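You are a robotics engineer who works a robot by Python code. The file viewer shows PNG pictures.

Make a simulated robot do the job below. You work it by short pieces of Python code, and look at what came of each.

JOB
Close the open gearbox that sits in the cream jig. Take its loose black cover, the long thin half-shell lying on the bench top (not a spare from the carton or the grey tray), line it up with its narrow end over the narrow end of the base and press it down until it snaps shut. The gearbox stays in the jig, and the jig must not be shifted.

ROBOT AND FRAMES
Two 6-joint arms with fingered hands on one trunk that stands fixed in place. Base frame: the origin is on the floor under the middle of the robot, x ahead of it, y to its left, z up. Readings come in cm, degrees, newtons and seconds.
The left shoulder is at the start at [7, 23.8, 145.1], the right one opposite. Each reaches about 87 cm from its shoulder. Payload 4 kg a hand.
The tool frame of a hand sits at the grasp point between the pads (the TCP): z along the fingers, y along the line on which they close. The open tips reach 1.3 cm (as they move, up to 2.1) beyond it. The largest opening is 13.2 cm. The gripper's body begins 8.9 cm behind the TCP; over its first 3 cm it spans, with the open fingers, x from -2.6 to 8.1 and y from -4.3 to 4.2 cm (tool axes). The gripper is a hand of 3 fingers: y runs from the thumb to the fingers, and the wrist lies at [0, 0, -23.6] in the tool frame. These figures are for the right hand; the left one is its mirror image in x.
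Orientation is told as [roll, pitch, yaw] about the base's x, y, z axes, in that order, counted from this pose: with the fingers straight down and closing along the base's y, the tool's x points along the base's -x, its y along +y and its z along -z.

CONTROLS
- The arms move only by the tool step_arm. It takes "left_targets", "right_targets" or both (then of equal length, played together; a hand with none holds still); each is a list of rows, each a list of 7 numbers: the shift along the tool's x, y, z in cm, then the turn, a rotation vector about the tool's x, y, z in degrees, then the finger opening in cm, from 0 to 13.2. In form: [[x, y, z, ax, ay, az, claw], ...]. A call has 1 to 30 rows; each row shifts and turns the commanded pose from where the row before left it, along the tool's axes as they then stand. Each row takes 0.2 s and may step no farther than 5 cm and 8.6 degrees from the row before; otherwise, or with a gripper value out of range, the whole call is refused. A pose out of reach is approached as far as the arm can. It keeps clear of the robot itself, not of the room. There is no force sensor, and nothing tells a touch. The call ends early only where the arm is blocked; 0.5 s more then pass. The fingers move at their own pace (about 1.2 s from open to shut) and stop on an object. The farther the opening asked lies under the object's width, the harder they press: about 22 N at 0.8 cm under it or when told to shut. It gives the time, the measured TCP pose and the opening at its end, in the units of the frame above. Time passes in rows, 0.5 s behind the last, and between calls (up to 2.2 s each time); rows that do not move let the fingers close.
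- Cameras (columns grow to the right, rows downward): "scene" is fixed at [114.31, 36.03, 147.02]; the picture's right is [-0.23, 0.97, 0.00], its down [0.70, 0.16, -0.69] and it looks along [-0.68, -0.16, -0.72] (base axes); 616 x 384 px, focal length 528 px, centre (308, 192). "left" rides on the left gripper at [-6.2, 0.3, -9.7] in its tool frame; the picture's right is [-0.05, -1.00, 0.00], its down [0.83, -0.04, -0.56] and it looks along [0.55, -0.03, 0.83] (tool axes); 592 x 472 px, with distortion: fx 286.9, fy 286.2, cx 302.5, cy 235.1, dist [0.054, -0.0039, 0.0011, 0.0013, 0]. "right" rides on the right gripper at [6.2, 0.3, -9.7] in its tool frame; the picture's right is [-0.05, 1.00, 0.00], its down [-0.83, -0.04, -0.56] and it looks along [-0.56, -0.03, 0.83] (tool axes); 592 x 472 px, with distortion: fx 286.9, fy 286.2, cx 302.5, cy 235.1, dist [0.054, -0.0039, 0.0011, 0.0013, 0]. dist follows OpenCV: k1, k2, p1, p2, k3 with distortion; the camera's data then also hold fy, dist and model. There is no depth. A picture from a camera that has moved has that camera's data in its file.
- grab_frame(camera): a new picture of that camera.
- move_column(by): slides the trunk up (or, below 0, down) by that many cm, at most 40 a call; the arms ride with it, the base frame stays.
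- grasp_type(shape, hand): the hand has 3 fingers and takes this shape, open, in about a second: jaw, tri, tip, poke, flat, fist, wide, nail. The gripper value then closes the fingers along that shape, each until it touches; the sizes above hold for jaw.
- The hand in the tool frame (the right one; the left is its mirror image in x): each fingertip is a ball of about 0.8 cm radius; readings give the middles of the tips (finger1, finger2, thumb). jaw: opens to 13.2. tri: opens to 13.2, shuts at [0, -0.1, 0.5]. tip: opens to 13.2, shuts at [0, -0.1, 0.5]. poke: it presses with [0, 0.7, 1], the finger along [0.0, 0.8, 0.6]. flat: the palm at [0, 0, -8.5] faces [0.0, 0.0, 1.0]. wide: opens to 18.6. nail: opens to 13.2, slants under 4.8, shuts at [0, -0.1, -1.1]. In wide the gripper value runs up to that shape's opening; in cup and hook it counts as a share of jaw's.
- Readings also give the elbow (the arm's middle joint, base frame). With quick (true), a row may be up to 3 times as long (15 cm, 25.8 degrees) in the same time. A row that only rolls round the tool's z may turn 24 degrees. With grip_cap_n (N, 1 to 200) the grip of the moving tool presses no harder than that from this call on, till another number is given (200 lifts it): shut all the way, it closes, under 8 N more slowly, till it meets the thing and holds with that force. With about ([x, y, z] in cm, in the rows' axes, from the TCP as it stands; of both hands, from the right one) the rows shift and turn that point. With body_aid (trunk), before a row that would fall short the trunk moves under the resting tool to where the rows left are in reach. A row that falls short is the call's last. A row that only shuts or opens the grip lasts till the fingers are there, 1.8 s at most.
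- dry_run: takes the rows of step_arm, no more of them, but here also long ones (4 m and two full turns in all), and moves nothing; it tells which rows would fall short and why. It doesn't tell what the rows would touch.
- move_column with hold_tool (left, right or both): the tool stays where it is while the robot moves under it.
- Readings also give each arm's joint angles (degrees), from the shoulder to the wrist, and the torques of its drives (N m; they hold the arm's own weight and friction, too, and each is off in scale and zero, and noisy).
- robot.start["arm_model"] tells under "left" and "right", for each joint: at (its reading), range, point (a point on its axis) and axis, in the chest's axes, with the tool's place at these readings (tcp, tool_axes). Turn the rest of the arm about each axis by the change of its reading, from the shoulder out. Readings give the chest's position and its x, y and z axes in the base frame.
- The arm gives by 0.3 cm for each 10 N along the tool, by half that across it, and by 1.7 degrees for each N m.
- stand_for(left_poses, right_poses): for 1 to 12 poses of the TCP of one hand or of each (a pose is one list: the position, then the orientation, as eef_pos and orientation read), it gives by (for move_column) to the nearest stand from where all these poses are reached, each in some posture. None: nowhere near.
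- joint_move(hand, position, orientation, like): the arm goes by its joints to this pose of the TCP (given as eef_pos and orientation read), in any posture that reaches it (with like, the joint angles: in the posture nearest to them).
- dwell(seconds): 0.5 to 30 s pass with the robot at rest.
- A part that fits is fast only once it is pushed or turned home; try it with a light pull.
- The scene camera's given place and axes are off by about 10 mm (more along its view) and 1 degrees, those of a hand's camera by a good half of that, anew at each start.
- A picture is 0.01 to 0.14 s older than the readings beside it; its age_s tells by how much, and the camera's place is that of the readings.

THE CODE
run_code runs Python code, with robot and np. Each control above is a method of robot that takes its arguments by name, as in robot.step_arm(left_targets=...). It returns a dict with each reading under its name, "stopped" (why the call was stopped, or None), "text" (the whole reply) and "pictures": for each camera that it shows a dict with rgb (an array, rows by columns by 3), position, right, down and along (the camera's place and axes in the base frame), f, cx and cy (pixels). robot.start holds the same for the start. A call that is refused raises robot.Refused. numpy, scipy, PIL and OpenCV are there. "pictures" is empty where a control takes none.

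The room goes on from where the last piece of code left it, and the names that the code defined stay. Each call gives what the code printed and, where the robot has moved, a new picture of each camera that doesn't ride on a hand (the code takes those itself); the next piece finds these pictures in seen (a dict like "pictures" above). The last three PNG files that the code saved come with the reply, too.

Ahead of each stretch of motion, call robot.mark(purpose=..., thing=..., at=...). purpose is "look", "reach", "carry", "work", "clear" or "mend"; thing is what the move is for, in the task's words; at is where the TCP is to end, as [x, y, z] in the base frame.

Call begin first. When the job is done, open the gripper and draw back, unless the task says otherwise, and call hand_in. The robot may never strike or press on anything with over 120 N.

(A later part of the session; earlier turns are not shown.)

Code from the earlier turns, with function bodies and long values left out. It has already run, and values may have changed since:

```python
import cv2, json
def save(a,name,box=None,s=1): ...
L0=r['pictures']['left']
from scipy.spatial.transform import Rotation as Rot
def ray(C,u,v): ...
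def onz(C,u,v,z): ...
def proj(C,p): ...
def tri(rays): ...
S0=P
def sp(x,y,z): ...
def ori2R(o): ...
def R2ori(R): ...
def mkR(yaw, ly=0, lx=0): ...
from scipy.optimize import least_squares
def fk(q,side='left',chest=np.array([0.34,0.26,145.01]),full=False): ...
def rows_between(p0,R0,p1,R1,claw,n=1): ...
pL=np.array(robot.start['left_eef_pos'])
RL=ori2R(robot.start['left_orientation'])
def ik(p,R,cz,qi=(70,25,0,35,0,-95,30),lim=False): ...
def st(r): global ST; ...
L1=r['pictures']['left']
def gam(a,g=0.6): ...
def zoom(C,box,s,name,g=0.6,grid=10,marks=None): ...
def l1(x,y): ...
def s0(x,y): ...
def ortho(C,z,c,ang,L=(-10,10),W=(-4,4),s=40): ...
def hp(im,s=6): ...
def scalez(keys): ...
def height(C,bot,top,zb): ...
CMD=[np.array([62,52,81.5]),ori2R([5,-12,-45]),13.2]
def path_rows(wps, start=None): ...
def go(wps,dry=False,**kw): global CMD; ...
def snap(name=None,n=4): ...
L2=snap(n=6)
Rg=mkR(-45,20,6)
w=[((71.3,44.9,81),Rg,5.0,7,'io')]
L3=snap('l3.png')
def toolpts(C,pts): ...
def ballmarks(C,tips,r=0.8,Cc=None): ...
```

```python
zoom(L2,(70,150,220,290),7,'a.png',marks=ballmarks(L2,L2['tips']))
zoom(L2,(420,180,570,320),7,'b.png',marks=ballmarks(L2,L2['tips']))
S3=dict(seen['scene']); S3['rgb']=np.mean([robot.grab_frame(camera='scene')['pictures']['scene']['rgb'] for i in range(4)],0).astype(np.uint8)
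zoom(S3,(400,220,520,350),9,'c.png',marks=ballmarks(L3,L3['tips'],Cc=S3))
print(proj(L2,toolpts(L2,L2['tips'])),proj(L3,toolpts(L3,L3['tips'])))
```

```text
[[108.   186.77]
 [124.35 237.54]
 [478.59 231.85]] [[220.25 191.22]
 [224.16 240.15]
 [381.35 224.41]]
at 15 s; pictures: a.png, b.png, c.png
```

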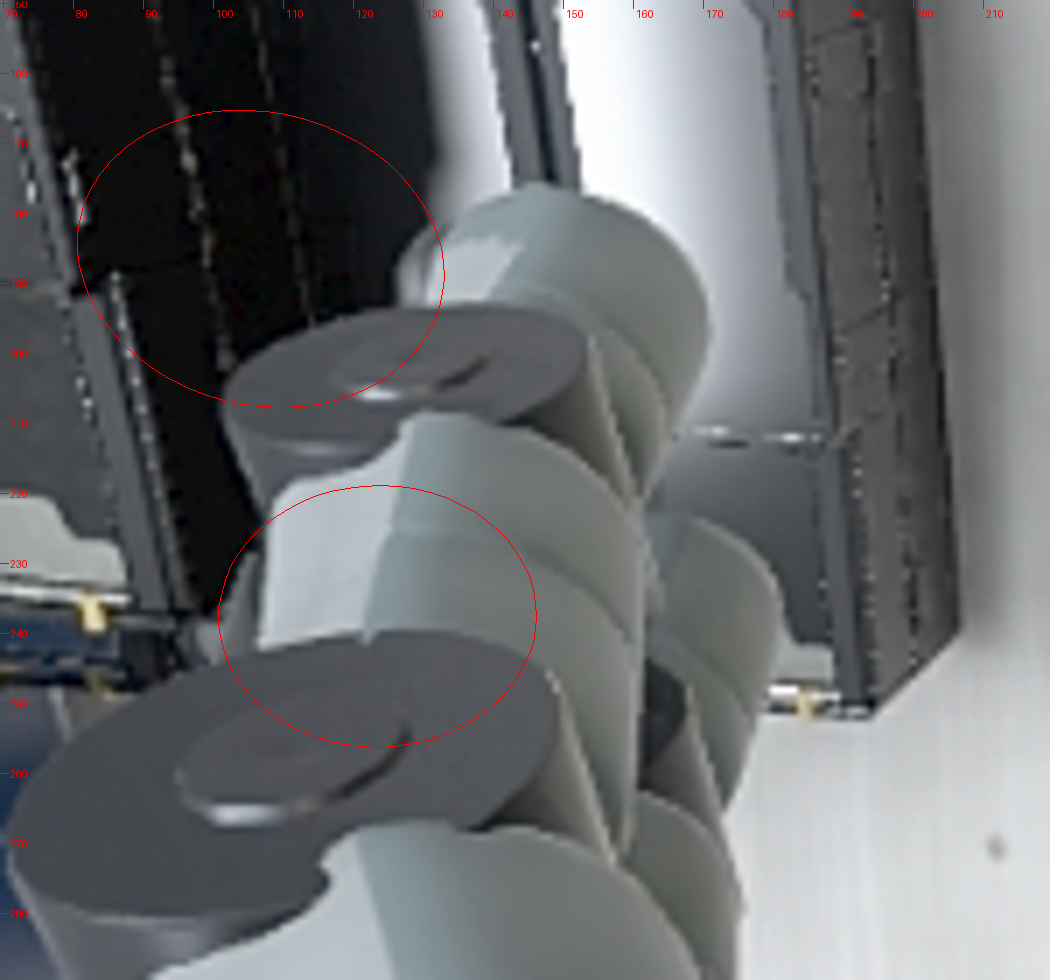

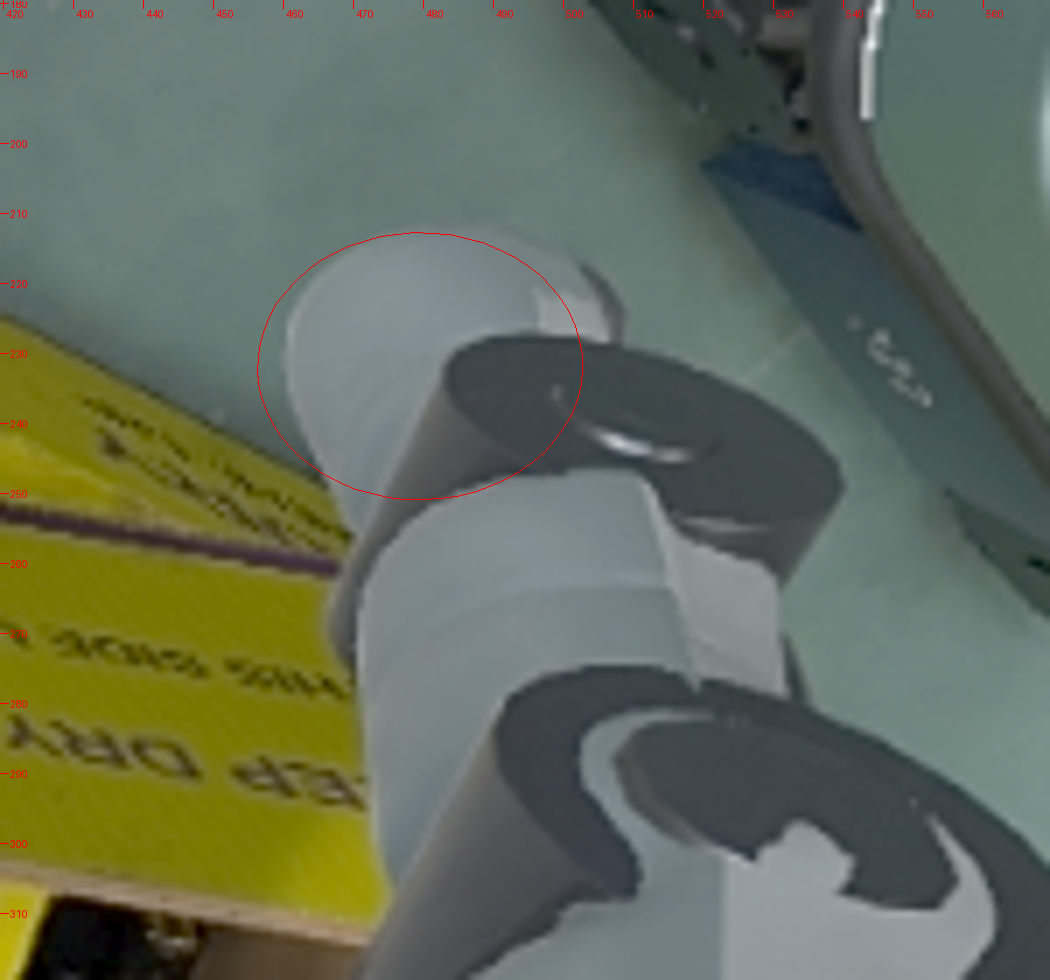

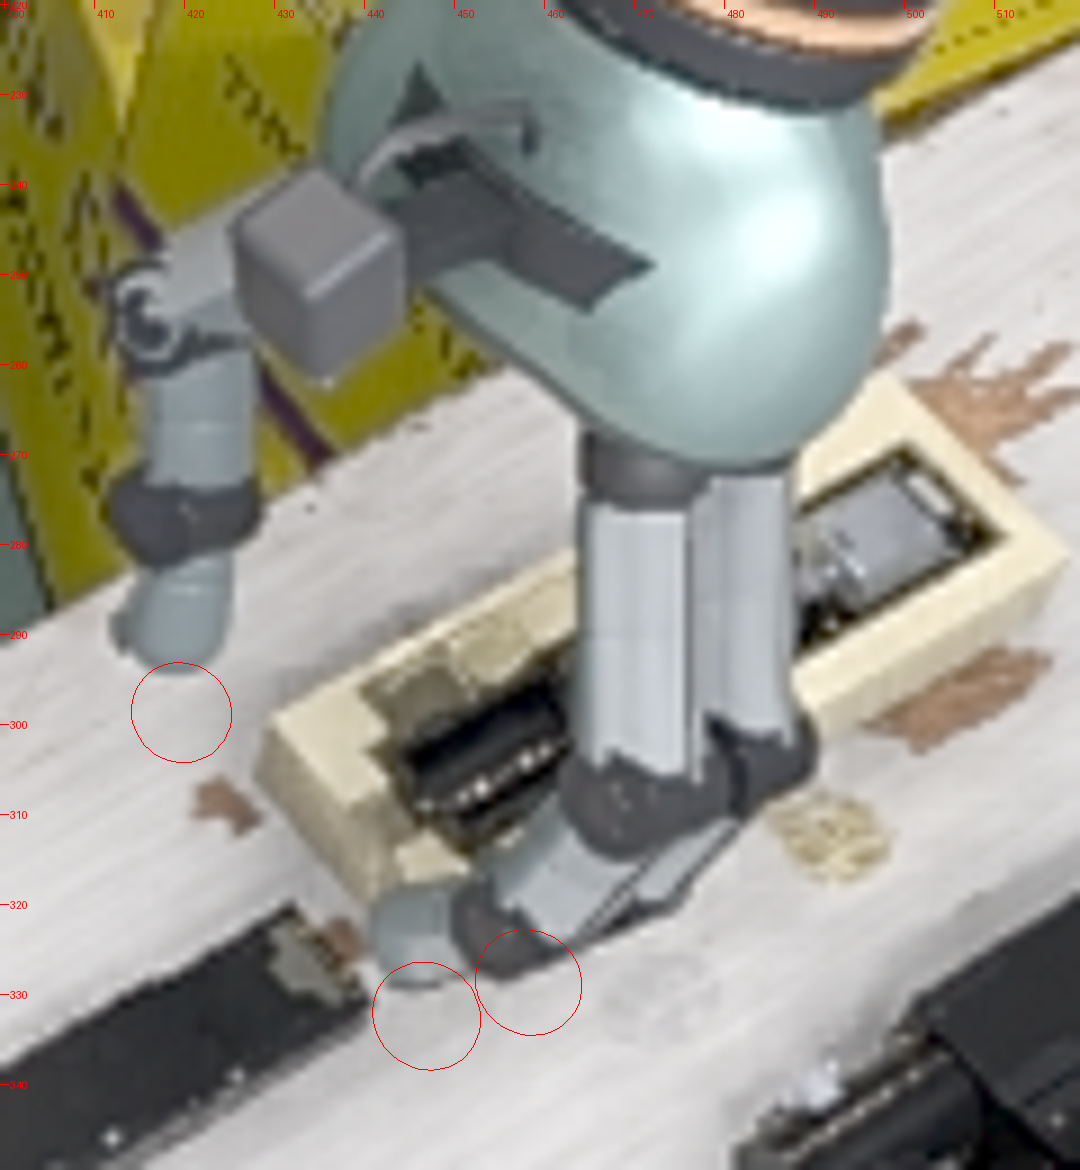

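```python
L0['tcp']=pL; L0['R']=RL
L1['tcp']=np.array([61.86,51.96,89.08]); L1['R']=ori2R([5,-12,-44.9])
V={'L0':L0,'L1':L1,'L2':L2,'L3':L3}
# nominal mount
def camR(C): 
    M=np.array([C['right'],C['down'],C['along']]).T; u,s,vt=np.linalg.svd(M); return u@vt
Mn=Rot.from_matrix([V[k]['R'].T@camR(V[k]) for k in V]).mean().as_matrix(); tn=np.array([-6.2,.3,-9.74])
for k in V: print(k,V[k]['R'].T@(V[k]['position']-V[k]['tcp']),np.degrees(Rot.from_matrix(Mn.T@V[k]['R'].T@camR(V[k])).as_rotvec()))
def hmask(C,opened):
    m=np.full((472,592),255,np.uint8)
    if opened:
        cv2.fillPoly(m,[np.array([(60,250),(95,190),(125,168),(178,172),(190,240),(182,300),(240,420),(240,472),(85,472)]),np.array([(452,205),(520,205),(585,290),(592,472),(435,472),(450,330)]),np.array([(200,472),(320,440),(470,445),(470,472)])],0)
    else:
        cv2.fillPoly(m,[np.array([(90,250),(175,180),(270,172),(275,255),(225,310),(240,472),(85,472)]),np.array([(368,200),(460,215),(575,285),(592,472),(435,472),(450,330),(390,290)]),np.array([(200,472),(320,440),(470,445),(470,472)])],0)
    return m
sift=cv2.SIFT_create(contrastThreshold=0.015)
def feats(C,m):
    g=cv2.resize(cv2.cvtColor(gam(C['rgb'],.7),cv2.COLOR_RGB2GRAY),None,fx=2,fy=2,interpolation=cv2.INTER_CUBIC)
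    kp,de=sift.detectAndCompute(g,cv2.resize(m,None,fx=2,fy=2,interpolation=cv2.INTER_NEAREST))
    return np.array([k.pt for k in kp])/2-.25-.125,de
FE={k:feats(V[k],hmask(V[k],k!='L3')) for k in V}
def match(a,b,tol=.03):
    bf=cv2.BFMatcher(); out=[]
    for m,n in bf.knnMatch(FE[a][1],FE[b][1],k=2):
        if m.distance<.72*n.distance:
            ua,ub=FE[a][0][m.queryIdx],FE[b][0][m.trainIdx]
            ra,rb=ray(V[a],*ua),ray(V[b],*ub); p,res=tri([ra,rb]); D=(p-ra[0])@ra[1]
            if D>8 and -15<p[2]<85 and res[0]/D<tol: out.append({a:tuple(ua),b:tuple(ub)})
    return out
AUTO=[]
for a,b in [('L0','L1'),('L0','L2'),('L1','L2'),('L1','L3'),('L2','L3')]:
    m=match(a,b); print(a,b,len(m)); AUTO+=m
```

```text
L0 [-6.18  0.34 -9.79] [-0.03 -0.06 -0.07]
L1 [-6.08  0.35 -9.76] [0.05 0.02 0.08]
L2 [-6.27  0.2  -9.87] [-0.07  0.04 -0.01]
L3 [-6.17  0.28 -9.87] [ 0.05 -0.    0.01]
L0 L1 25
L0 L2 10
L1 L2 325
L1 L3 117
L2 L3 108
at 15 s; pictures: none, as the robot has not moved
```

```python
MAN={
'j2':dict(L1=(288.3,44.7),L2=(271.2,10.1),L3=(290.2,243.2),S=(449.2,322.3)),
'j1':dict(L1=(350.5,48.7),L2=(363.6,15.4),L3=(362.7,250.6),S=(429.7,299.3)),
'j3':dict(L1=(280.3,225.5),L2=(265.8,263.2),L3=(274.5,428.3),S=(518.6,280.6)),
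'j4':dict(L1=(328.8,230.4),L2=(330.4,270.2),L3=(335.9,437.6),S=(498,260.7)),
'j2b':dict(L3=(293.6,235.8),S=(446.7,328.2)),'j1b':dict(L3=(358.7,242.6),S=(427.7,305.5)),
'spotA':dict(L1=(351.5,115.5),L2=(362,115.3),L3=(363,301.6)),
'spotB':dict(L1=(263.5,214),L2=(244.8,244.6),L3=(255,398.8),S=(523,297.8)),
'spot2':dict(L1=(233.6,254.5),L2=(207.3,295.0),S=(559.6,299.4)),
'spot3':dict(L1=(331.7,328.9),L2=(334.2,386),S=(542,230)),
'bnL':dict(L1=(301.3,65.6),L2=(290.7,41.7),L3=(304.7,264.5)),
'bnR':dict(L1=(326.8,67.6),L2=(328.3,44.3),L3=(334.7,267.4)),
'mot':dict(L1=(304.3,191.2),L2=(297.2,219.4),L3=(305.8,395.2)),
'motBL':dict(L1=(296.2,208.5),L2=(287.7,242.3),L3=(295.5,414.5)),
'motBR':dict(L1=(310,209.8),L2=(305.6,244),L3=(312,416.7)),
'hole':dict(L1=(299.8,167.2),L2=(291.8,185.5),L3=(301,357.2)),
'pnL':dict(L2=(285.8,35.3),L3=(300.5,258.3)),'pnR':dict(L2=(335.3,38.2),L3=(340,262.8)),
'pwL':dict(L2=(276.5,255),L3=(285.2,422.3)),'pwR':dict(L2=(313.2,259.5),L3=(319.7,427.3)),
'plate':dict(L1=(304.8,7.3),L3=(308.9,203.4)),
'cwL':dict(L1=(289.3,25.5),L3=(291.3,218.3),S=(441,330.5)),'cwR':dict(L1=(319.2,26.8),L3=(325.1,221.3),S=(432,319.5)),
'csR':dict(L3=(339.6,75.3),S=(387.2,345.5)),'csL':dict(L3=(300.5,73.2),S=(396,356.3)),
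'estop':dict(L0=(434.3,156.3),L1=(583,177),S=(307.7,216)),
'led':dict(L0=(512.3,158.6),S=(233.6,202.6)),
'cartA':dict(L0=(341,177.5),S=(427,185),L1=(380,236.8)),
'cartB':dict(L0=(250,241),S=(514.6,150.6),L1=(367,386),L2=(373,417)),
}
TIPS=[('L2',0,(148.5,196)),('L2',1,(161.3,239.8)),('L2',2,(481.5,229.8)),('L3',0,(245.5,200)),('L3',1,(249,241.3)),('L3',2,(392.5,226.5))]
STIPS=[(toolpts(L3,[[0,-3.3,.4]])[0],(418.7,288.6)),(toolpts(L3,[[-1.2,3.3,.5]])[0],(446,323.8)),
 (np.array([43.33,-23.7,90.3])+ori2R([-.2,.1,-.1])@[0,-7.5,.4],(50.8,66.8)),(np.array([43.33,-23.7,90.3])+ori2R([-.2,.1,-.1])@[-1.2,7.4,.5],(120.6,82)),
 (toolpts(L0,[[-1.2,7.4,.5]])[0],(580.6,61.4)),(toolpts(L0,[[0,-7.5,.4]])[0],(480.2,44.2))]
def mkcam(C,pos,M):
    D=dict(C); D['position']=pos; D['right'],D['down'],D['along']=M[:,0],M[:,1],M[:,2]; return D
def nomtcp(C):
    R=Rot.from_matrix([C['R'],camR(C)@Mn.T]).mean().as_matrix()
    return (C['tcp']+C['position']-R@tn)/2,R
def norm_uv(C,uv):
    o,d=ray(C,*uv); q=np.array([d@C['right'],d@C['down'],d@C['along']]); return q/q[2]
def BA(V,MAN,AUTO,TIPS,x0=None,ws=.7):
    keys=list(V); allk=keys+['S']; base={k:nomtcp(V[k]) for k in keys}
    tr=list(MAN.values())+AUTO; ti=[];ci=[];xy=[];wt=[]
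    for i,t in enumerate(tr):
        for k,uv in t.items():
            C=S0 if k=='S' else V[k]; ti.append(i);ci.append(allk.index(k));xy.append(norm_uv(C,uv));wt.append(C['f']/(ws if k=='S' else .5))
    ti,ci,xy,wt=map(np.array,(ti,ci,xy,wt))
    def cams(x):
        M=Mn@Rot.from_rotvec(np.radians(x[3:6])).as_matrix(); t=tn+x[:3]; out={}
        for i,k in enumerate(keys):
            d=x[12+6*i:18+6*i]; p,R=base[k]; R=Rot.from_rotvec(np.radians(d[3:])).as_matrix()@R; p=p+d[:3]
            out[k]=mkcam(V[k],p+R@t,R@M); out[k]['tcp']=p; out[k]['R']=R
        out['S']=mkcam(S0,S0['position']+x[6:9],camR(S0)@Rot.from_rotvec(np.radians(x[9:12])).as_matrix())
        return out,t,M
    def pts(cs):
        O=np.array([cs[k]['position'] for k in allk])[ci]; M=np.array([camR(cs[k]) for k in allk])[ci]
        d=np.einsum('nij,nj->ni',M,xy); d/=np.linalg.norm(d,axis=1)[:,None]
        Pm=np.eye(3)-d[:,:,None]*d[:,None,:]; w=np.ones(len(ti))
        for it in range(2):
            A=np.zeros((len(tr),3,3));b=np.zeros((len(tr),3)); np.add.at(A,ti,Pm*w[:,None,None]); np.add.at(b,ti,np.einsum('nij,nj->ni',Pm,O)*w[:,None])
            X=np.linalg.solve(A,b[...,None])[...,0]; w=(wt/np.linalg.norm(X[ti]-O,axis=1))**2
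        q=np.einsum('nji,nj->ni',M,X[ti]-O); return X,((q[:,:2]/q[:,2:]-xy[:,:2])*wt[:,None])
    def f(x):
        cs,t,M=cams(x); X,res=pts(cs); r=[res.ravel()]
        for k,i,uv in TIPS: r.append((proj(cs[k],toolpts(cs[k],V[k]['tips'][i:i+1]))[0]-uv)/2.)
        for p,uv in STIPS: r.append((proj(cs['S'],p)[0]-uv)/1.5)
        r+= [x[:3]/.8,x[3:6]/.8,x[6:9]/1.5,x[9:12]/1.2]
        for i in range(len(keys)): d=x[12+6*i:18+6*i]; r+=[d[:3]/.05,d[3:]/.06]
        return np.concatenate(r)
    xi=np.zeros(12+6*len(keys))
    if x0 is not None: xi[:12]=x0[:12]
    s=least_squares(f,xi,loss='soft_l1',f_scale=1.5); s=least_squares(f,s.x,loss='cauchy',f_scale=2)
    cs,t,M=cams(s.x); X,res=pts(cs)
    cov=np.linalg.inv(s.jac.T@s.jac); print('x',s.x[:12],'\nsd',np.sqrt(np.diag(cov))[:12],'\nviews',s.x[12:].reshape(-1,6),'med res',np.median(np.abs(res)))
    PT={k:X[i] for i,k in enumerate(MAN)}
    for i,k in enumerate(MAN): print(k,X[i],np.abs(res[ti==i]).max().round(1))
    for k,i,uv in TIPS: print(k,i,proj(cs[k],toolpts(cs[k],V[k]['tips'][i:i+1]))[0]-uv)
    print([ (proj(cs['S'],p)[0]-uv).round(1).tolist() for p,uv in STIPS])
    return s.x,cs,t,M,PT,X
xb,CS,tc,Mc,PT,XX=BA(V,MAN,AUTO,TIPS)
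```

```text
x [-0.82  0.72 -1.08 -0.39 -0.42  0.42 -0.3   0.54  0.61 -1.47 -0.58 -0.63] 
sd [0.07 0.07 0.08 0.17 0.19 0.12 0.31 0.33 0.4  0.27 0.2  0.14] 
views [[-0.01  0.   -0.02  0.01  0.02 -0.02]
 [-0.01 -0.03  0.06 -0.05 -0.    0.02]
 [ 0.08  0.03  0.01 -0.01 -0.    0.01]
 [-0.03 -0.01 -0.06  0.04 -0.    0.  ]] med res 0.08147883335010116
j2 [70.96 47.73 75.96] 0.7
j1 [67.69 44.49 75.91] 0.4
j3 [60.91 57.98 76.  ] 0.7
j4 [57.6  54.84 75.9 ] 0.6
j2b [70.97 47.71 74.06] 0.1
j1b [67.76 44.51 74.14] 0.1
spotA [64.   47.04 73.94] 0.2
spotB [62.58 59.18 73.97] 0.3
spot2 [61.39 64.88 73.99] 0.5
spot3 [47.43 62.79 74.07] 0.7
bnL [69.31 47.88 76.11] 0.5
bnR [67.94 46.53 76.03] 0.6
mot [61.98 53.99 76.4 ] 0.3
motBL [61.23 55.55 76.47] 1.5
motBR [60.36 54.72 76.43] 1.6
hole [63.7  53.14 74.92] 0.5
pnL [69.75 47.88 75.88] 0.1
pnR [67.93 46.09 75.9 ] 0.1
pwL [60.9  56.92 76.07] 0.5
pwR [58.98 55.24 75.91] 0.4
plate [72.07 45.28 74.91] 0.7
cwL [72.06 46.82 74.87] 0.3
cwR [70.47 45.23 74.85] 0.8
csR [76.54 39.23 75.16] 0.3
csL [78.04 40.82 75.39] 1.0
estop [13.91 11.62 23.82] 2.4
led [ 13.83 -12.41  23.65] 0.4
cartA [41.52 49.54 75.55] 239.4
cartB [19.77 68.18 63.31] 111.0
L2 0 [ 0.77 -1.5 ]
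L2 1 [-0.62 -0.39]
L2 2 [1.29 2.13]
L3 0 [ 1.18 -1.05]
L3 1 [-0.92  0.99]
L3 2 [-1.27  0.77]
[[0.6, 0.9], [-0.7, -0.2], [0.2, -0.3], [-0.7, 0.3], [-0.4, 0.6], [0.4, -0.2]]
at 15 s; pictures: none, as the robot has not moved
```

```python
MAN.pop('cartA');MAN.pop('cartB')
MAN['cartA']=dict(L0=(341,177.5),S=(427,185))
MAN['cartB']=dict(L0=(250,241),S=(514.6,150.6))
import io,contextlib
with contextlib.redirect_stdout(io.StringIO()) as o: xb,CS,tc,Mc,PT,XX=BA(V,MAN,AUTO,TIPS,xb)
print(o.getvalue()[:420])
zs=XX[len(MAN):,2]; zs=zs[(zs>73.5)&(zs<74.5)]; print('bench',np.median(zs),len(zs),zs.std())
C2,C3=CS['L2'],CS['L3']; zb=74.0
print('closed wide end',height(C2,(206.7,239.2),(194,252),zb),height(C2,(206.7,239.2),(200.7,245),zb))
print('closed step',height(C2,(198,118.5),(180,118.3),zb), height(C2,(198,118.5),(190.8,118.4),zb))
for n,uv,h in [('wL',(291.3,218.3),1.0),('wR',(325.1,221.3),1.0),('sL',(300.5,73.2),1.35),('sR',(339.6,75.3),1.35),('mL',(294.3,173),1.3),('mR',(329.8,175.5),1.3),('nL',(310.8,6.5),.1),('nR',(343.5,8),.1)]:
    print(n,onz(C3,*uv,zb+h))
cw=(onz(C3,291.3,218.3,75)+onz(C3,325.1,221.3,75))/2; cs_=(onz(C3,300.5,73.2,75.35)+onz(C3,339.6,75.3,75.35))/2
e=cs_-cw; e[2]=0; print(np.linalg.norm(e),np.degrees(np.arctan2(e[1],e[0]))); e/=np.linalg.norm(e)
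tips=np.array([[-1.2,1.9,.5],[1.2,1.9,.5],[0,-1.9,.4]])
for s in (2.8,3.3,4.2):
  for ly,lx in [(18,5),(18,7),(20,5),(20,6),(20,7),(22,6),(22,7),(24,5),(24,6.5)]:
    R=mkR(-45,ly,lx); g=cw+e*s; T=tips@R.T; p=g-R[:,2]*.45; p[2]=zb+.88-T[:,2].min()
    w_=p-23.64*R[:,2]; print(s,ly,lx,round(float(np.linalg.norm(w_-[7.0,23.7,100.6])),2),p,(p[2]+T[:,2]-zb))
```

```text
x [-0.8   0.8  -1.1  -0.29 -0.15  0.44 -0.03  0.61  0.2  -1.16 -0.58 -0.7 ] 
sd [0.07 0.08 0.08 0.18 0.24 0.12 0.31 0.32 0.42 0.29 0.19 0.14] 
views [[-0.01  0.01 -0.02  0.01  0.   -0.02]
 [-0.   -0.01  0.05 -0.05  0.    0.01]
 [ 0.07  0.01  0.01 -0.01 -0.   -0.  ]
 [-0.04 -0.01 -0.05  0.05  0.    0.03]] med res 0.08119835873270276
j2 [70.96 47.71 75.99] 0.7
j1 [67.69 44.47 75.96] 0.5
j3 [60.91 57.93 76.01] 0.7
j4 [5
bench 73.99063440387893 308 0.12443829375444926
closed wide end (np.float64(2.28), np.float64(0.01), array([64.76, 61.06, 74.  ])) (np.float64(1.11), np.float64(0.0), array([64.76, 61.06, 74.  ]))
closed step (np.float64(2.48), np.float64(0.0), array([70.79, 55.02, 74.  ])) (np.float64(1.07), np.float64(0.0), array([70.79, 55.02, 74.  ]))
wL [72.06 46.79 75.  ]
wR [70.49 45.2  75.  ]
sL [78.06 40.81 75.35]
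sR [76.5  39.24 75.35]
mL [74.12 44.69 75.3 ]
mR [72.58 43.11 75.3 ]
nL [80.54 38.07 74.1 ]
nR [79.22 36.76 74.1 ]
8.467487915012535 -44.797445819776954
2.8 18 5 64.27 [73.13 44.09 75.57] [1.62 0.88 1.03]
2.8 18 7 63.52 [73.12 44.08 75.5 ] [1.62 0.88 0.9 ]
2.8 20 5 63.97 [73.12 44.1  75.6 ] [1.7  0.88 1.07]
2.8 20 6 63.6 [73.12 44.1  75.57] [1.7  0.88 1.01]
2.8 20 7 63.22 [73.11 44.09 75.54] [1.7  0.88 0.95]
2.8 22 6 63.31 [73.11 44.11 75.61] [1.78 0.88 1.05]
2.8 22 7 62.94 [73.1  44.1  75.57] [1.78 0.88 0.99]
2.8 24 5 63.43 [73.1  44.12 75.67] [1.86 0.88 1.16]
2.8 24 6.5 62.86 [73.09 44.11 75.63] [1.86 0.88 1.07]
3.3 18 5 64.47 [73.49 43.74 75.57] [1.62 0.88 1.03]
3.3 18 7 63.72 [73.48 43.73 75.5 ] [1.62 0.88 0.9 ]
3.3 20 5 64.17 [73.48 43.75 75.6 ] [1.7  0.88 1.07]
3.3 20 6 63.79 [73.47 43.74 75.57] [1.7  0.88 1.01]
3.3 20 7 63.42 [73.47 43.74 75.54] [1.7  0.88 0.95]
3.3 22 6 63.5 [73.46 43.75 75.61] [1.78 0.88 1.05]
3.3 22 7 63.13 [73.46 43.75 75.57] [1.78 0.88 0.99]
3.3 24 5 63.61 [73.46 43.77 75.67] [1.86 0.88 1.16]
3.3 24 6.5 63.04 [73.45 43.76 75.63] [1.86 0.88 1.07]
4.2 18 5 64.83 [74.13 43.1  75.57] [1.62 0.88 1.03]
4.2 18 7 64.09 [74.11 43.09 75.5 ] [1.62 0.88 0.9 ]
4.2 20 5 64.52 [74.11 43.11 75.6 ] [1.7  0.88 1.07]
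4.2 20 6 64.15 [74.11 43.11 75.57] [1.7  0.88 1.01]
4.2 20 7 63.78 [74.1  43.1  75.54] [1.7  0.88 0.95]
4.2 22 6 63.85 [74.1  43.12 75.61] [1.78 0.88 1.05]
4.2 22 7 63.48 [74.09 43.11 75.57] [1.78 0.88 0.99]
4.2 24 5 63.95 [74.09 43.14 75.67] [1.86 0.88 1.16]
4.2 24 6.5 63.38 [74.09 43.13 75.63] [1.86 0.88 1.07]
at 15 s; pictures: none, as the robot has not moved
```

```python
Rg=mkR(-44.8,19.5,7.3); g=cw+e*2.9; T=tips@Rg.T; pg=g-Rg[:,2]*.45; pg[2]=zb+.88-T[:,2].min(); print(pg,pg[2]+T[:,2]-zb,np.linalg.norm(pg-23.64*Rg[:,2]-[7,23.7,100.6]))
go([(pg+[0,0,1.6],Rg,4.2,5,'io'),(pg,Rg,4.2,3,'io')],dry=True)
robot.mark(purpose='reach',thing='loose black cover',at=[float(v) for v in pg])
go([(pg+[0,0,1.6],Rg,4.2,6,'io')])
L4=snap()
def cal(C):
    p,R=nomtcp(C); D=mkcam(C,p+R@tc,R@Mc); D['tcp']=p; D['R']=R; return D
C4=cal(L4)
n_=np.array([-e[1],e[0],0])
def coverpoly(c0,e,z0,up=np.array([0,0,1.])):
    n=np.cross(up,e); P_=lambda s,t,h: c0+e*s+n*t+up*h
    return [np.array([P_(0,-1.11,1.),P_(0,1.11,1.),P_(2.9,1.11,1.15),P_(2.9,1.11,1.35),P_(8.47,1.11,1.35),P_(8.47,-1.11,1.35),P_(2.9,-1.11,1.35),P_(2.9,-1.11,1.15),P_(0,-1.11,1.)])]
c0=cw.copy(); c0[2]=zb
mk=[(proj(C4,p),(0,255,0)) for p in coverpoly(c0,e,zb)]+ballmarks(C4,C4['tips'])
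zoom(L4,(170,0,470,330),4,'a.png',marks=mk); save(gam(L4['rgb'],.75),'l4.png',s=2)
```

```text
[73.18 44.01 75.52] [1.68 0.88 0.92] 63.198914990404994
every row is in reach
left fingertips at the last pose, as now bent (base frame): [[76.3, 45.5, 75.7], [74.8, 47.1, 74.9], [71.0, 41.4, 74.6]]
t 16.3 pos [73.21, 44.0, 77.18] ori [7.3, -19.6, -44.9] open 4.24 q [72.2, 22.9, 0.0, 31.2, 21.4, -89.2, 28.0] chest [0.25, 0.09, 100.57] stopped None
 cmd [73.18 44.01 77.12] [  7.3 -19.5 -44.8] tips [[-1.19, 2.91, 0.46], [1.17, 2.89, 0.56], [0.0, -2.99, 0.35]] tq [17.09, 2.88, -0.14, 6.11, 0.29, 0.24, -0.01]
at 16 s; pictures: scene, a.png, l4.png
```

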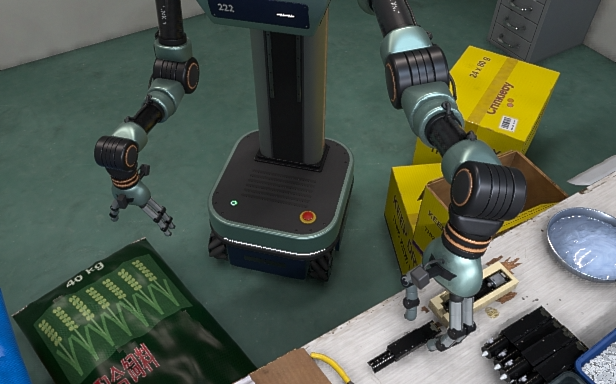

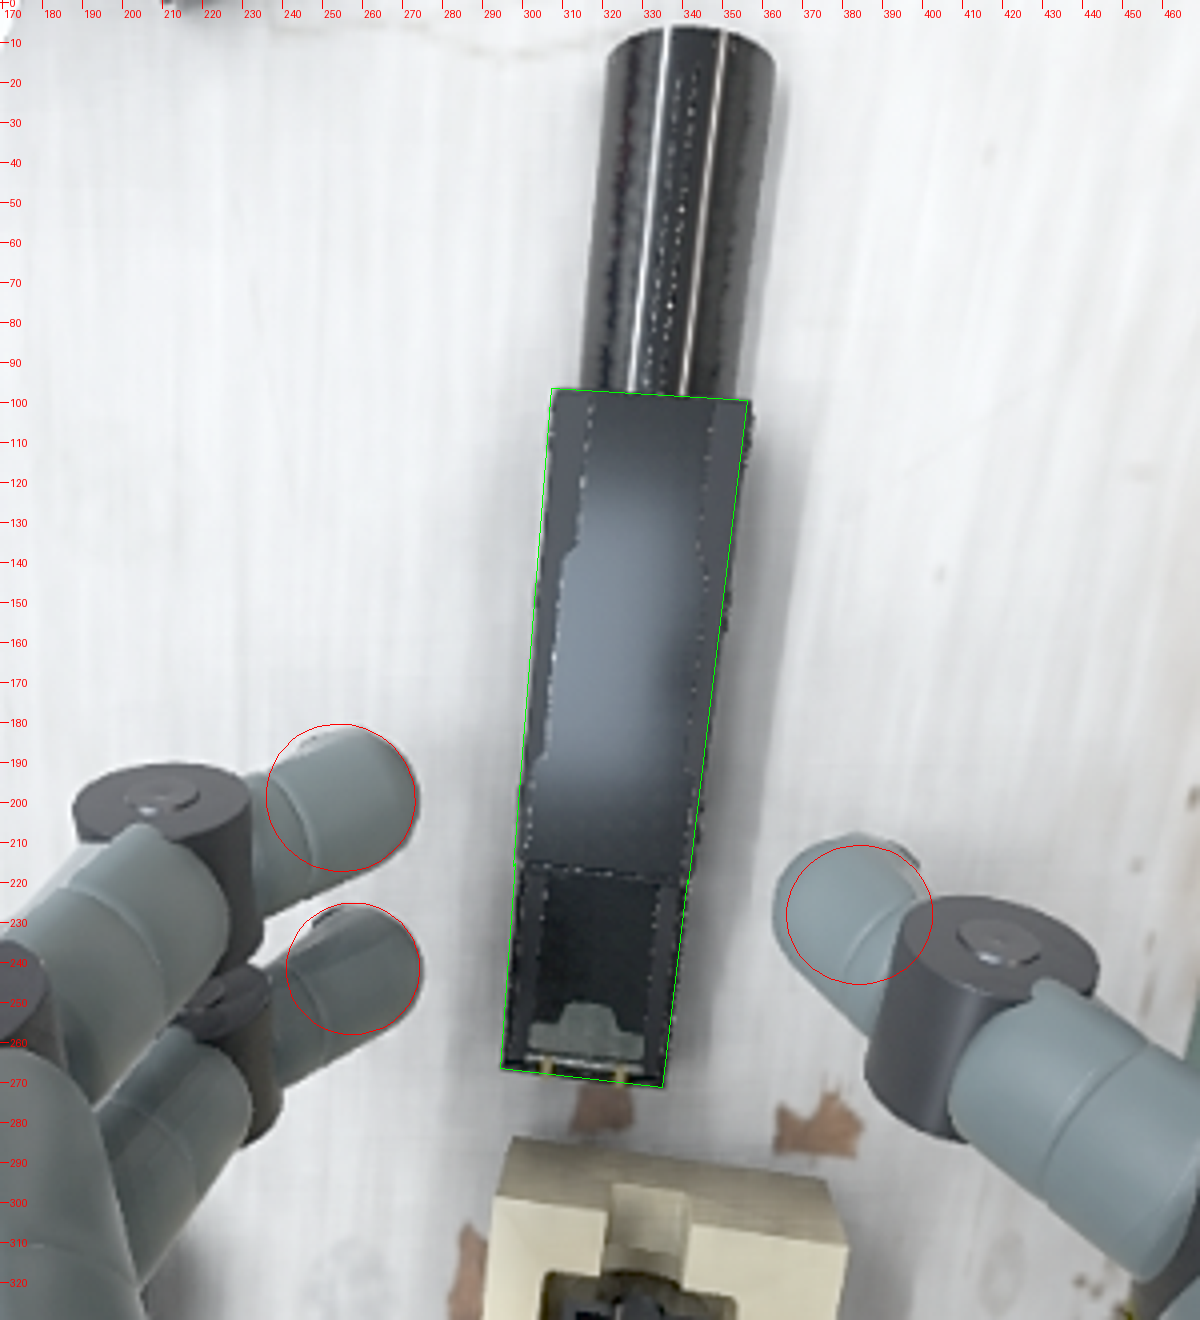

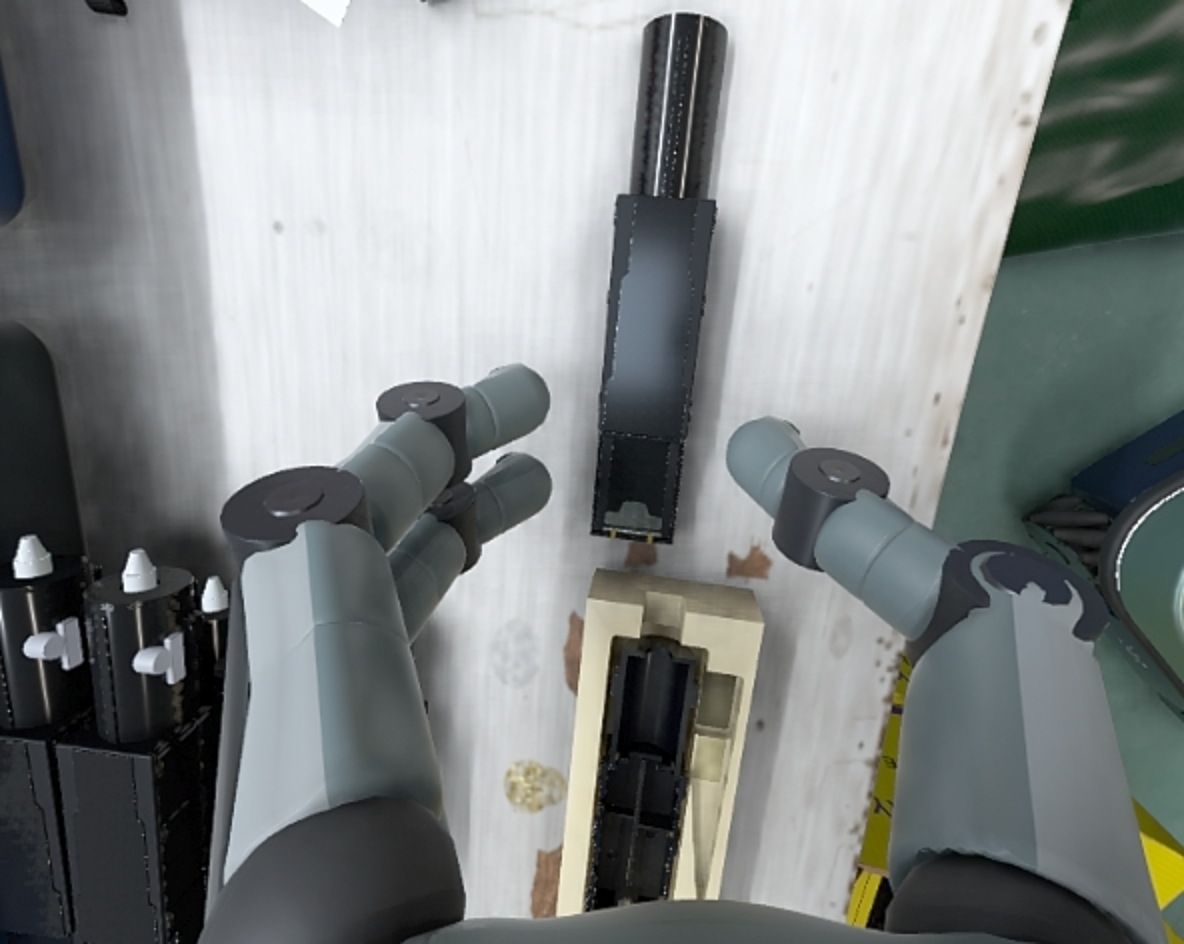

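```python
pg2=pg+[0,0,.03]
go([(pg2,Rg,3.4,3,'io')])
L5a=snap()
go([(pg2,Rg,0.0,1,'l')],grip_cap_n=9)
L5=snap(); C5=cal(L5)
mk=[(proj(C5,p),(0,255,0)) for p in coverpoly(c0,e,zb)]+ballmarks(C5,C5['tips'])
zoom(L5,(200,0,440,330),4,'a.png',marks=mk)
C5a=cal(L5a); zoom(L5a,(200,0,440,330),4,'b.png',marks=[(proj(C5a,p),(0,255,0)) for p in coverpoly(c0,e,zb)])
```

```text
t 17.3 pos [73.19, 44.11, 75.69] ori [7.3, -19.6, -44.8] open 3.15 q [71.3, 22.9, 0.0, 30.0, 21.7, -87.3, 27.5] chest [0.23, 0.08, 100.57] stopped None
 cmd [73.18 44.01 75.55] [  7.3 -19.5 -44.8] tips [[-1.24, 2.18, 0.39], [1.21, 2.27, 0.53], [-0.05, -2.13, 0.32]] tq [16.02, 2.43, -0.01, 4.79, 0.16, 0.07, -0.14]
t 18.4 pos [73.09, 44.02, 75.72] ori [7.3, -19.6, -44.8] open 1.86 q [71.4, 22.9, 0.0, 30.0, 21.7, -87.4, 27.5] chest [0.27, 0.03, 100.49] stopped None
 cmd [73.18 44.01 75.55] [  7.3 -19.5 -44.8] tips [[-1.19, 1.42, 0.43], [1.2, 1.73, 0.53], [-0.05, -1.95, 0.41]] tq [15.15, 2.46, 0.19, 5.33, 0.0, 0.3, -0.07]
at 18 s; pictures: scene, a.png, b.png
```

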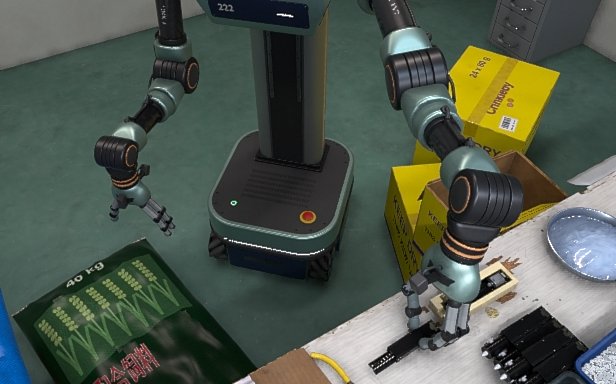

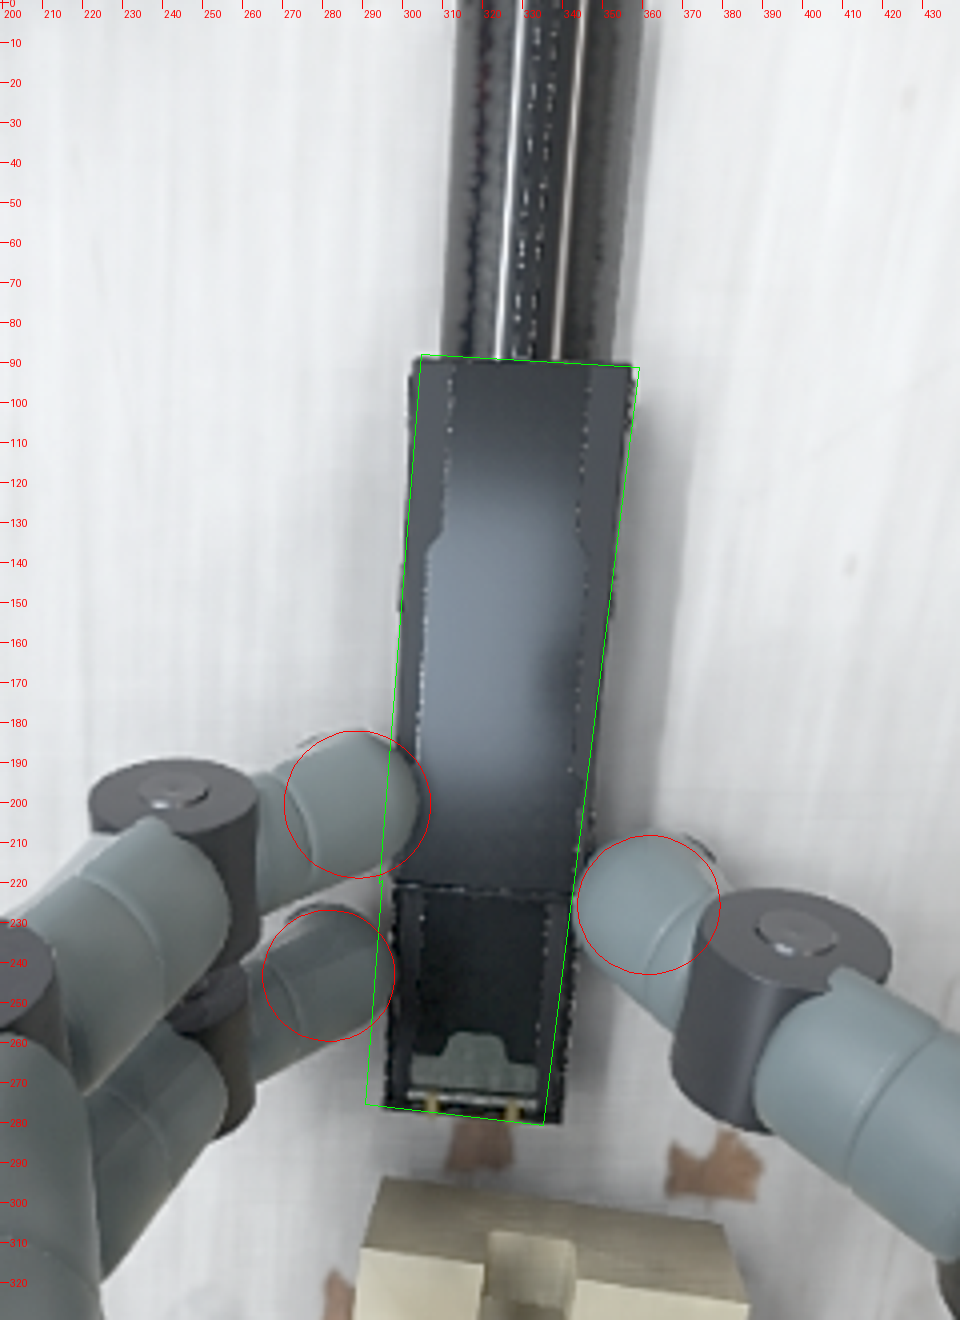

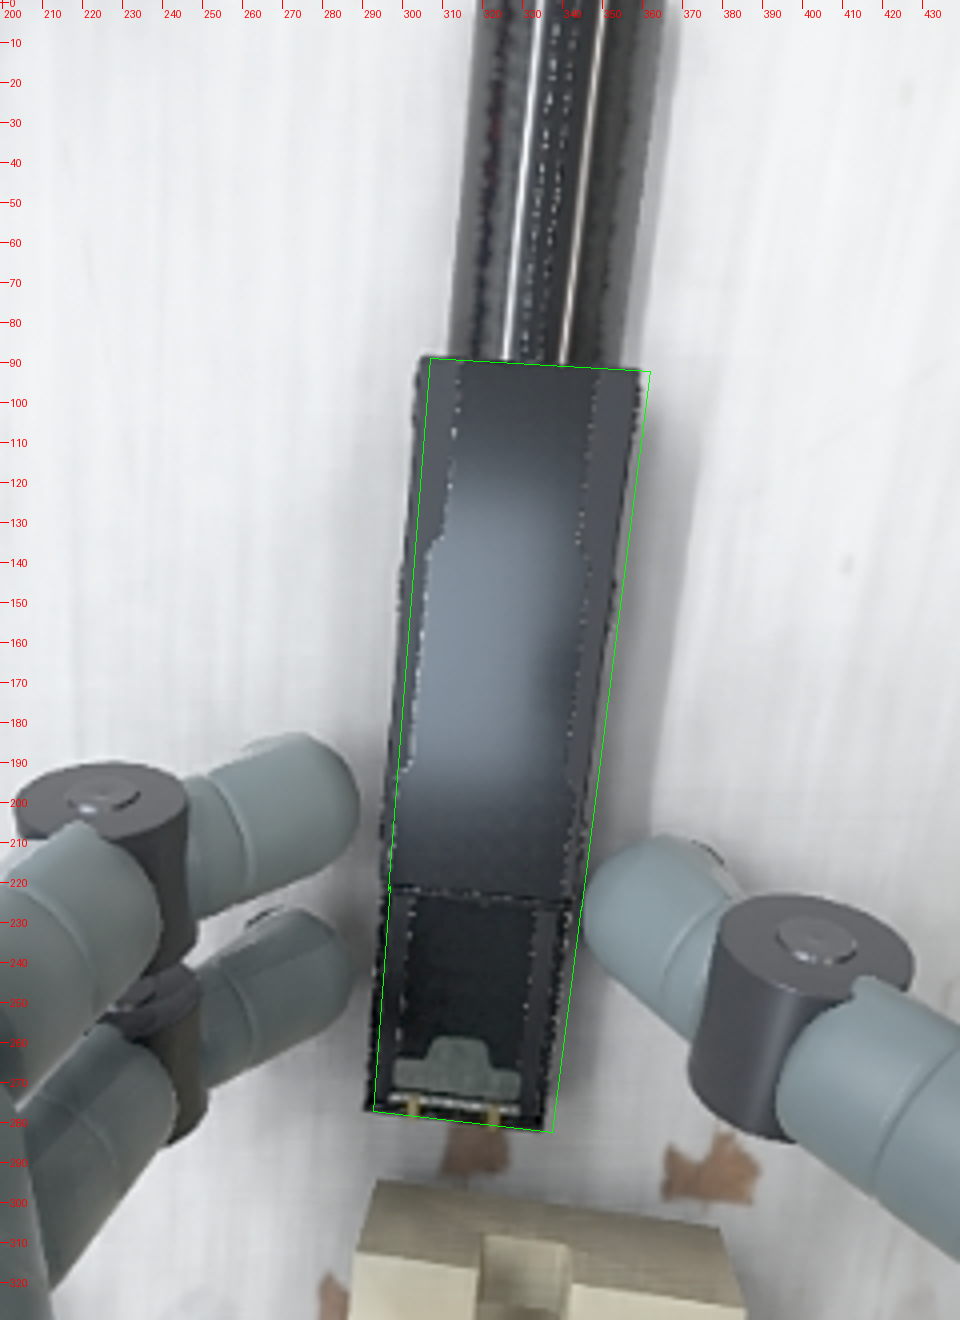

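```python
robot.mark(purpose='carry',thing='loose black cover',at=[62.0,53.9,77.6])
go([(pg2+[0,0,3.9],Rg,0.0,6,'io')])
L6=snap(); C6=cal(L6)
zoom(L6,(200,0,440,330),4,'a.png'); save(gam(L6['rgb'],.75),'l6.png',s=2)
```

```text
t 20.1 pos [73.2, 44.01, 79.33] ori [7.2, -19.5, -44.9] open 0.0 q [74.2, 23.0, 0.0, 31.5, 20.8, -91.4, 28.4] chest [0.26, 0.04, 100.5] stopped None
 cmd [73.18 44.01 79.45] [  7.3 -19.5 -44.8] tips [[-1.15, 0.55, 0.51], [1.2, 0.55, 0.47], [0.01, -0.6, 0.39]] tq [17.12, 1.73, -0.01, 6.18, 0.24, 0.34, -0.05]
at 20 s; pictures: scene, a.png, l6.png
```

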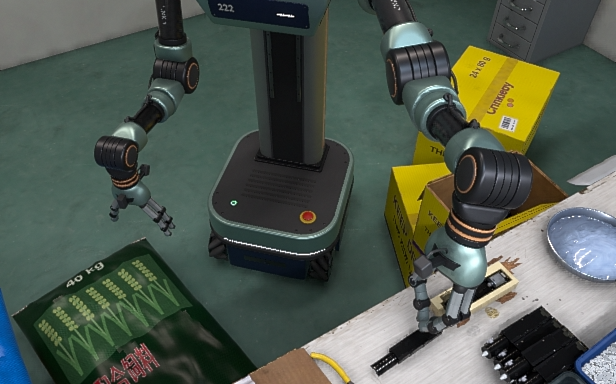

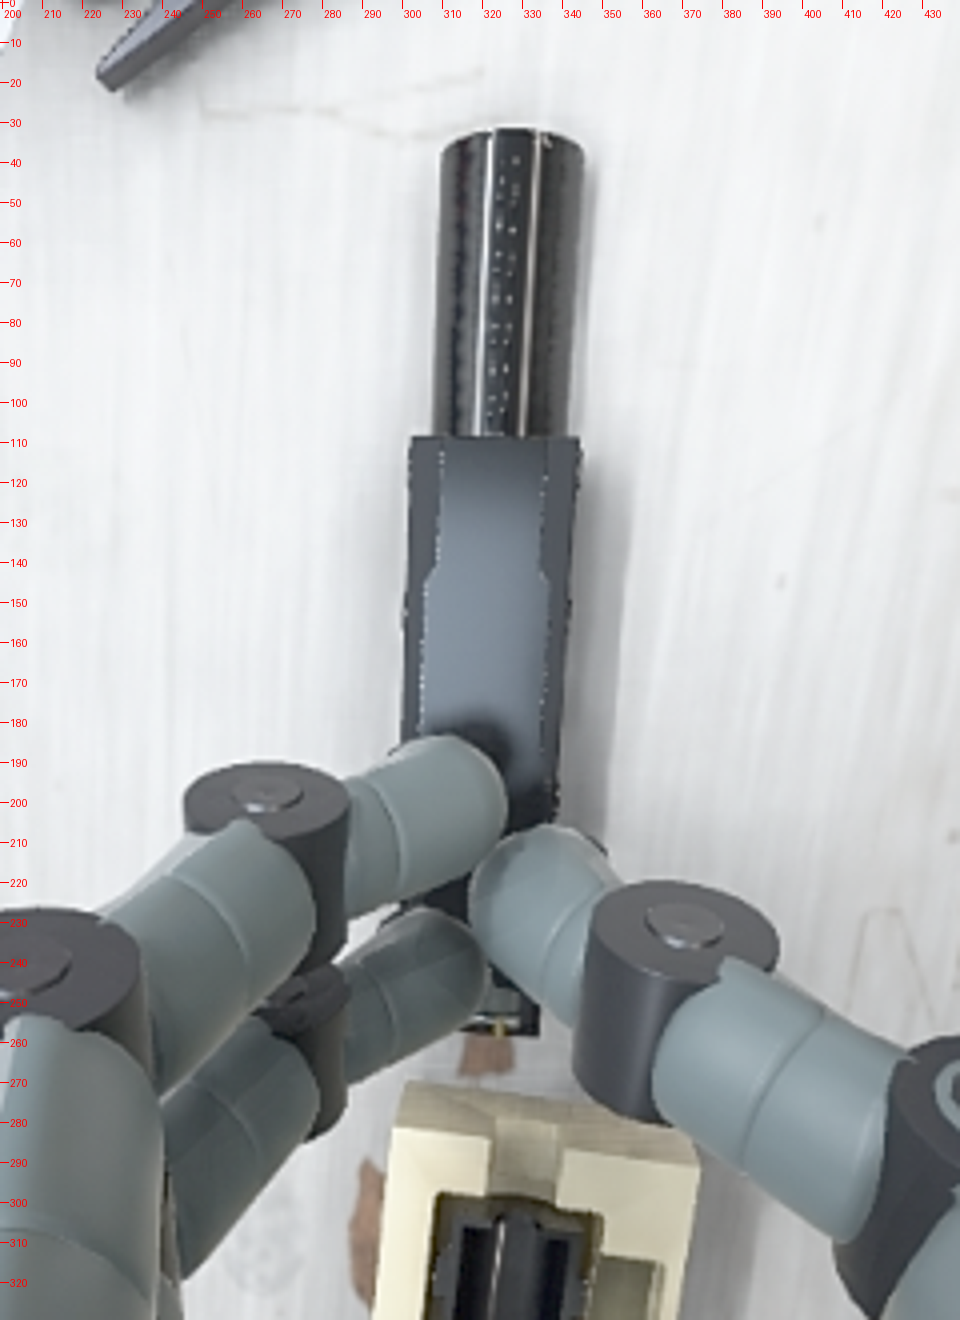

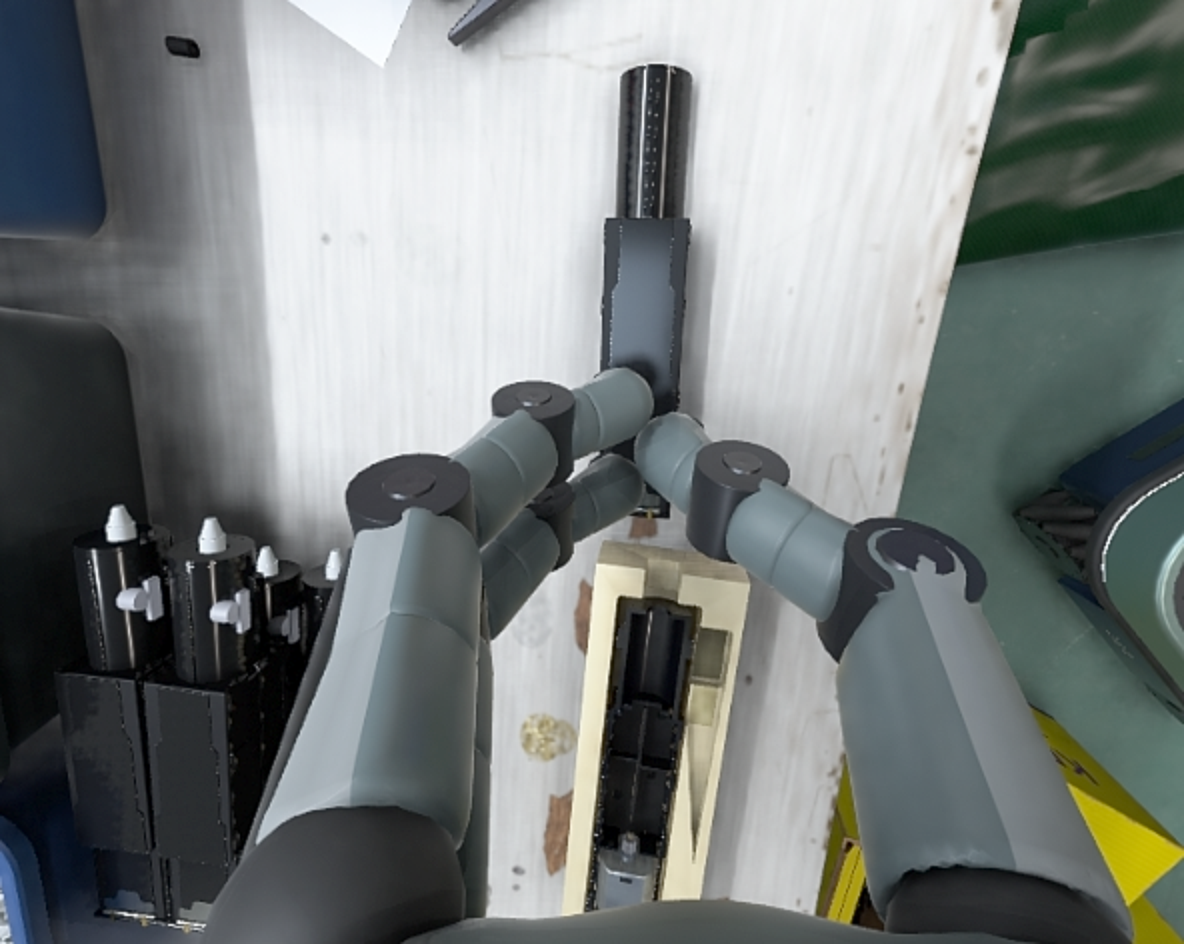

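```python
zoom(L4,(285,85,375,175),12,'a.png',g=.5); zoom(L5a,(280,205,370,320),10,'b.png',g=.5); zoom(L4,(280,205,390,330),9,'c.png',g=.5)
def fmask(C):
    m=np.full((472,592),255,np.uint8)
    cv2.fillPoly(m,[np.array([(90,250),(175,180),(295,170),(290,0),(375,0),(375,200),(460,215),(575,285),(592,472),(400,472),(420,330),(375,280),(280,284),(250,310),(255,472),(85,472)]),np.array([(200,472),(320,440),(470,445),(470,472)])],0)
    return m
for k,C in dict(L4=L4,L5a=L5a,L6=L6).items(): V[k]=C; FE[k]=feats(C,fmask(C))
for a,b in [('L3','L4'),('L4','L5a'),('L4','L6'),('L5a','L6'),('L3','L5a'),('L3','L6'),('L2','L4'),('L2','L6')]:
    m=match(a,b,.02); print(a,b,len(m)); AUTO+=m
```

```text
L3 L4 135
L4 L5a 170
L4 L6 168
L5a L6 98
L3 L5a 91
L3 L6 212
L2 L4 54
L2 L6 68
at 20 s; pictures: a.png, b.png, c.png
```

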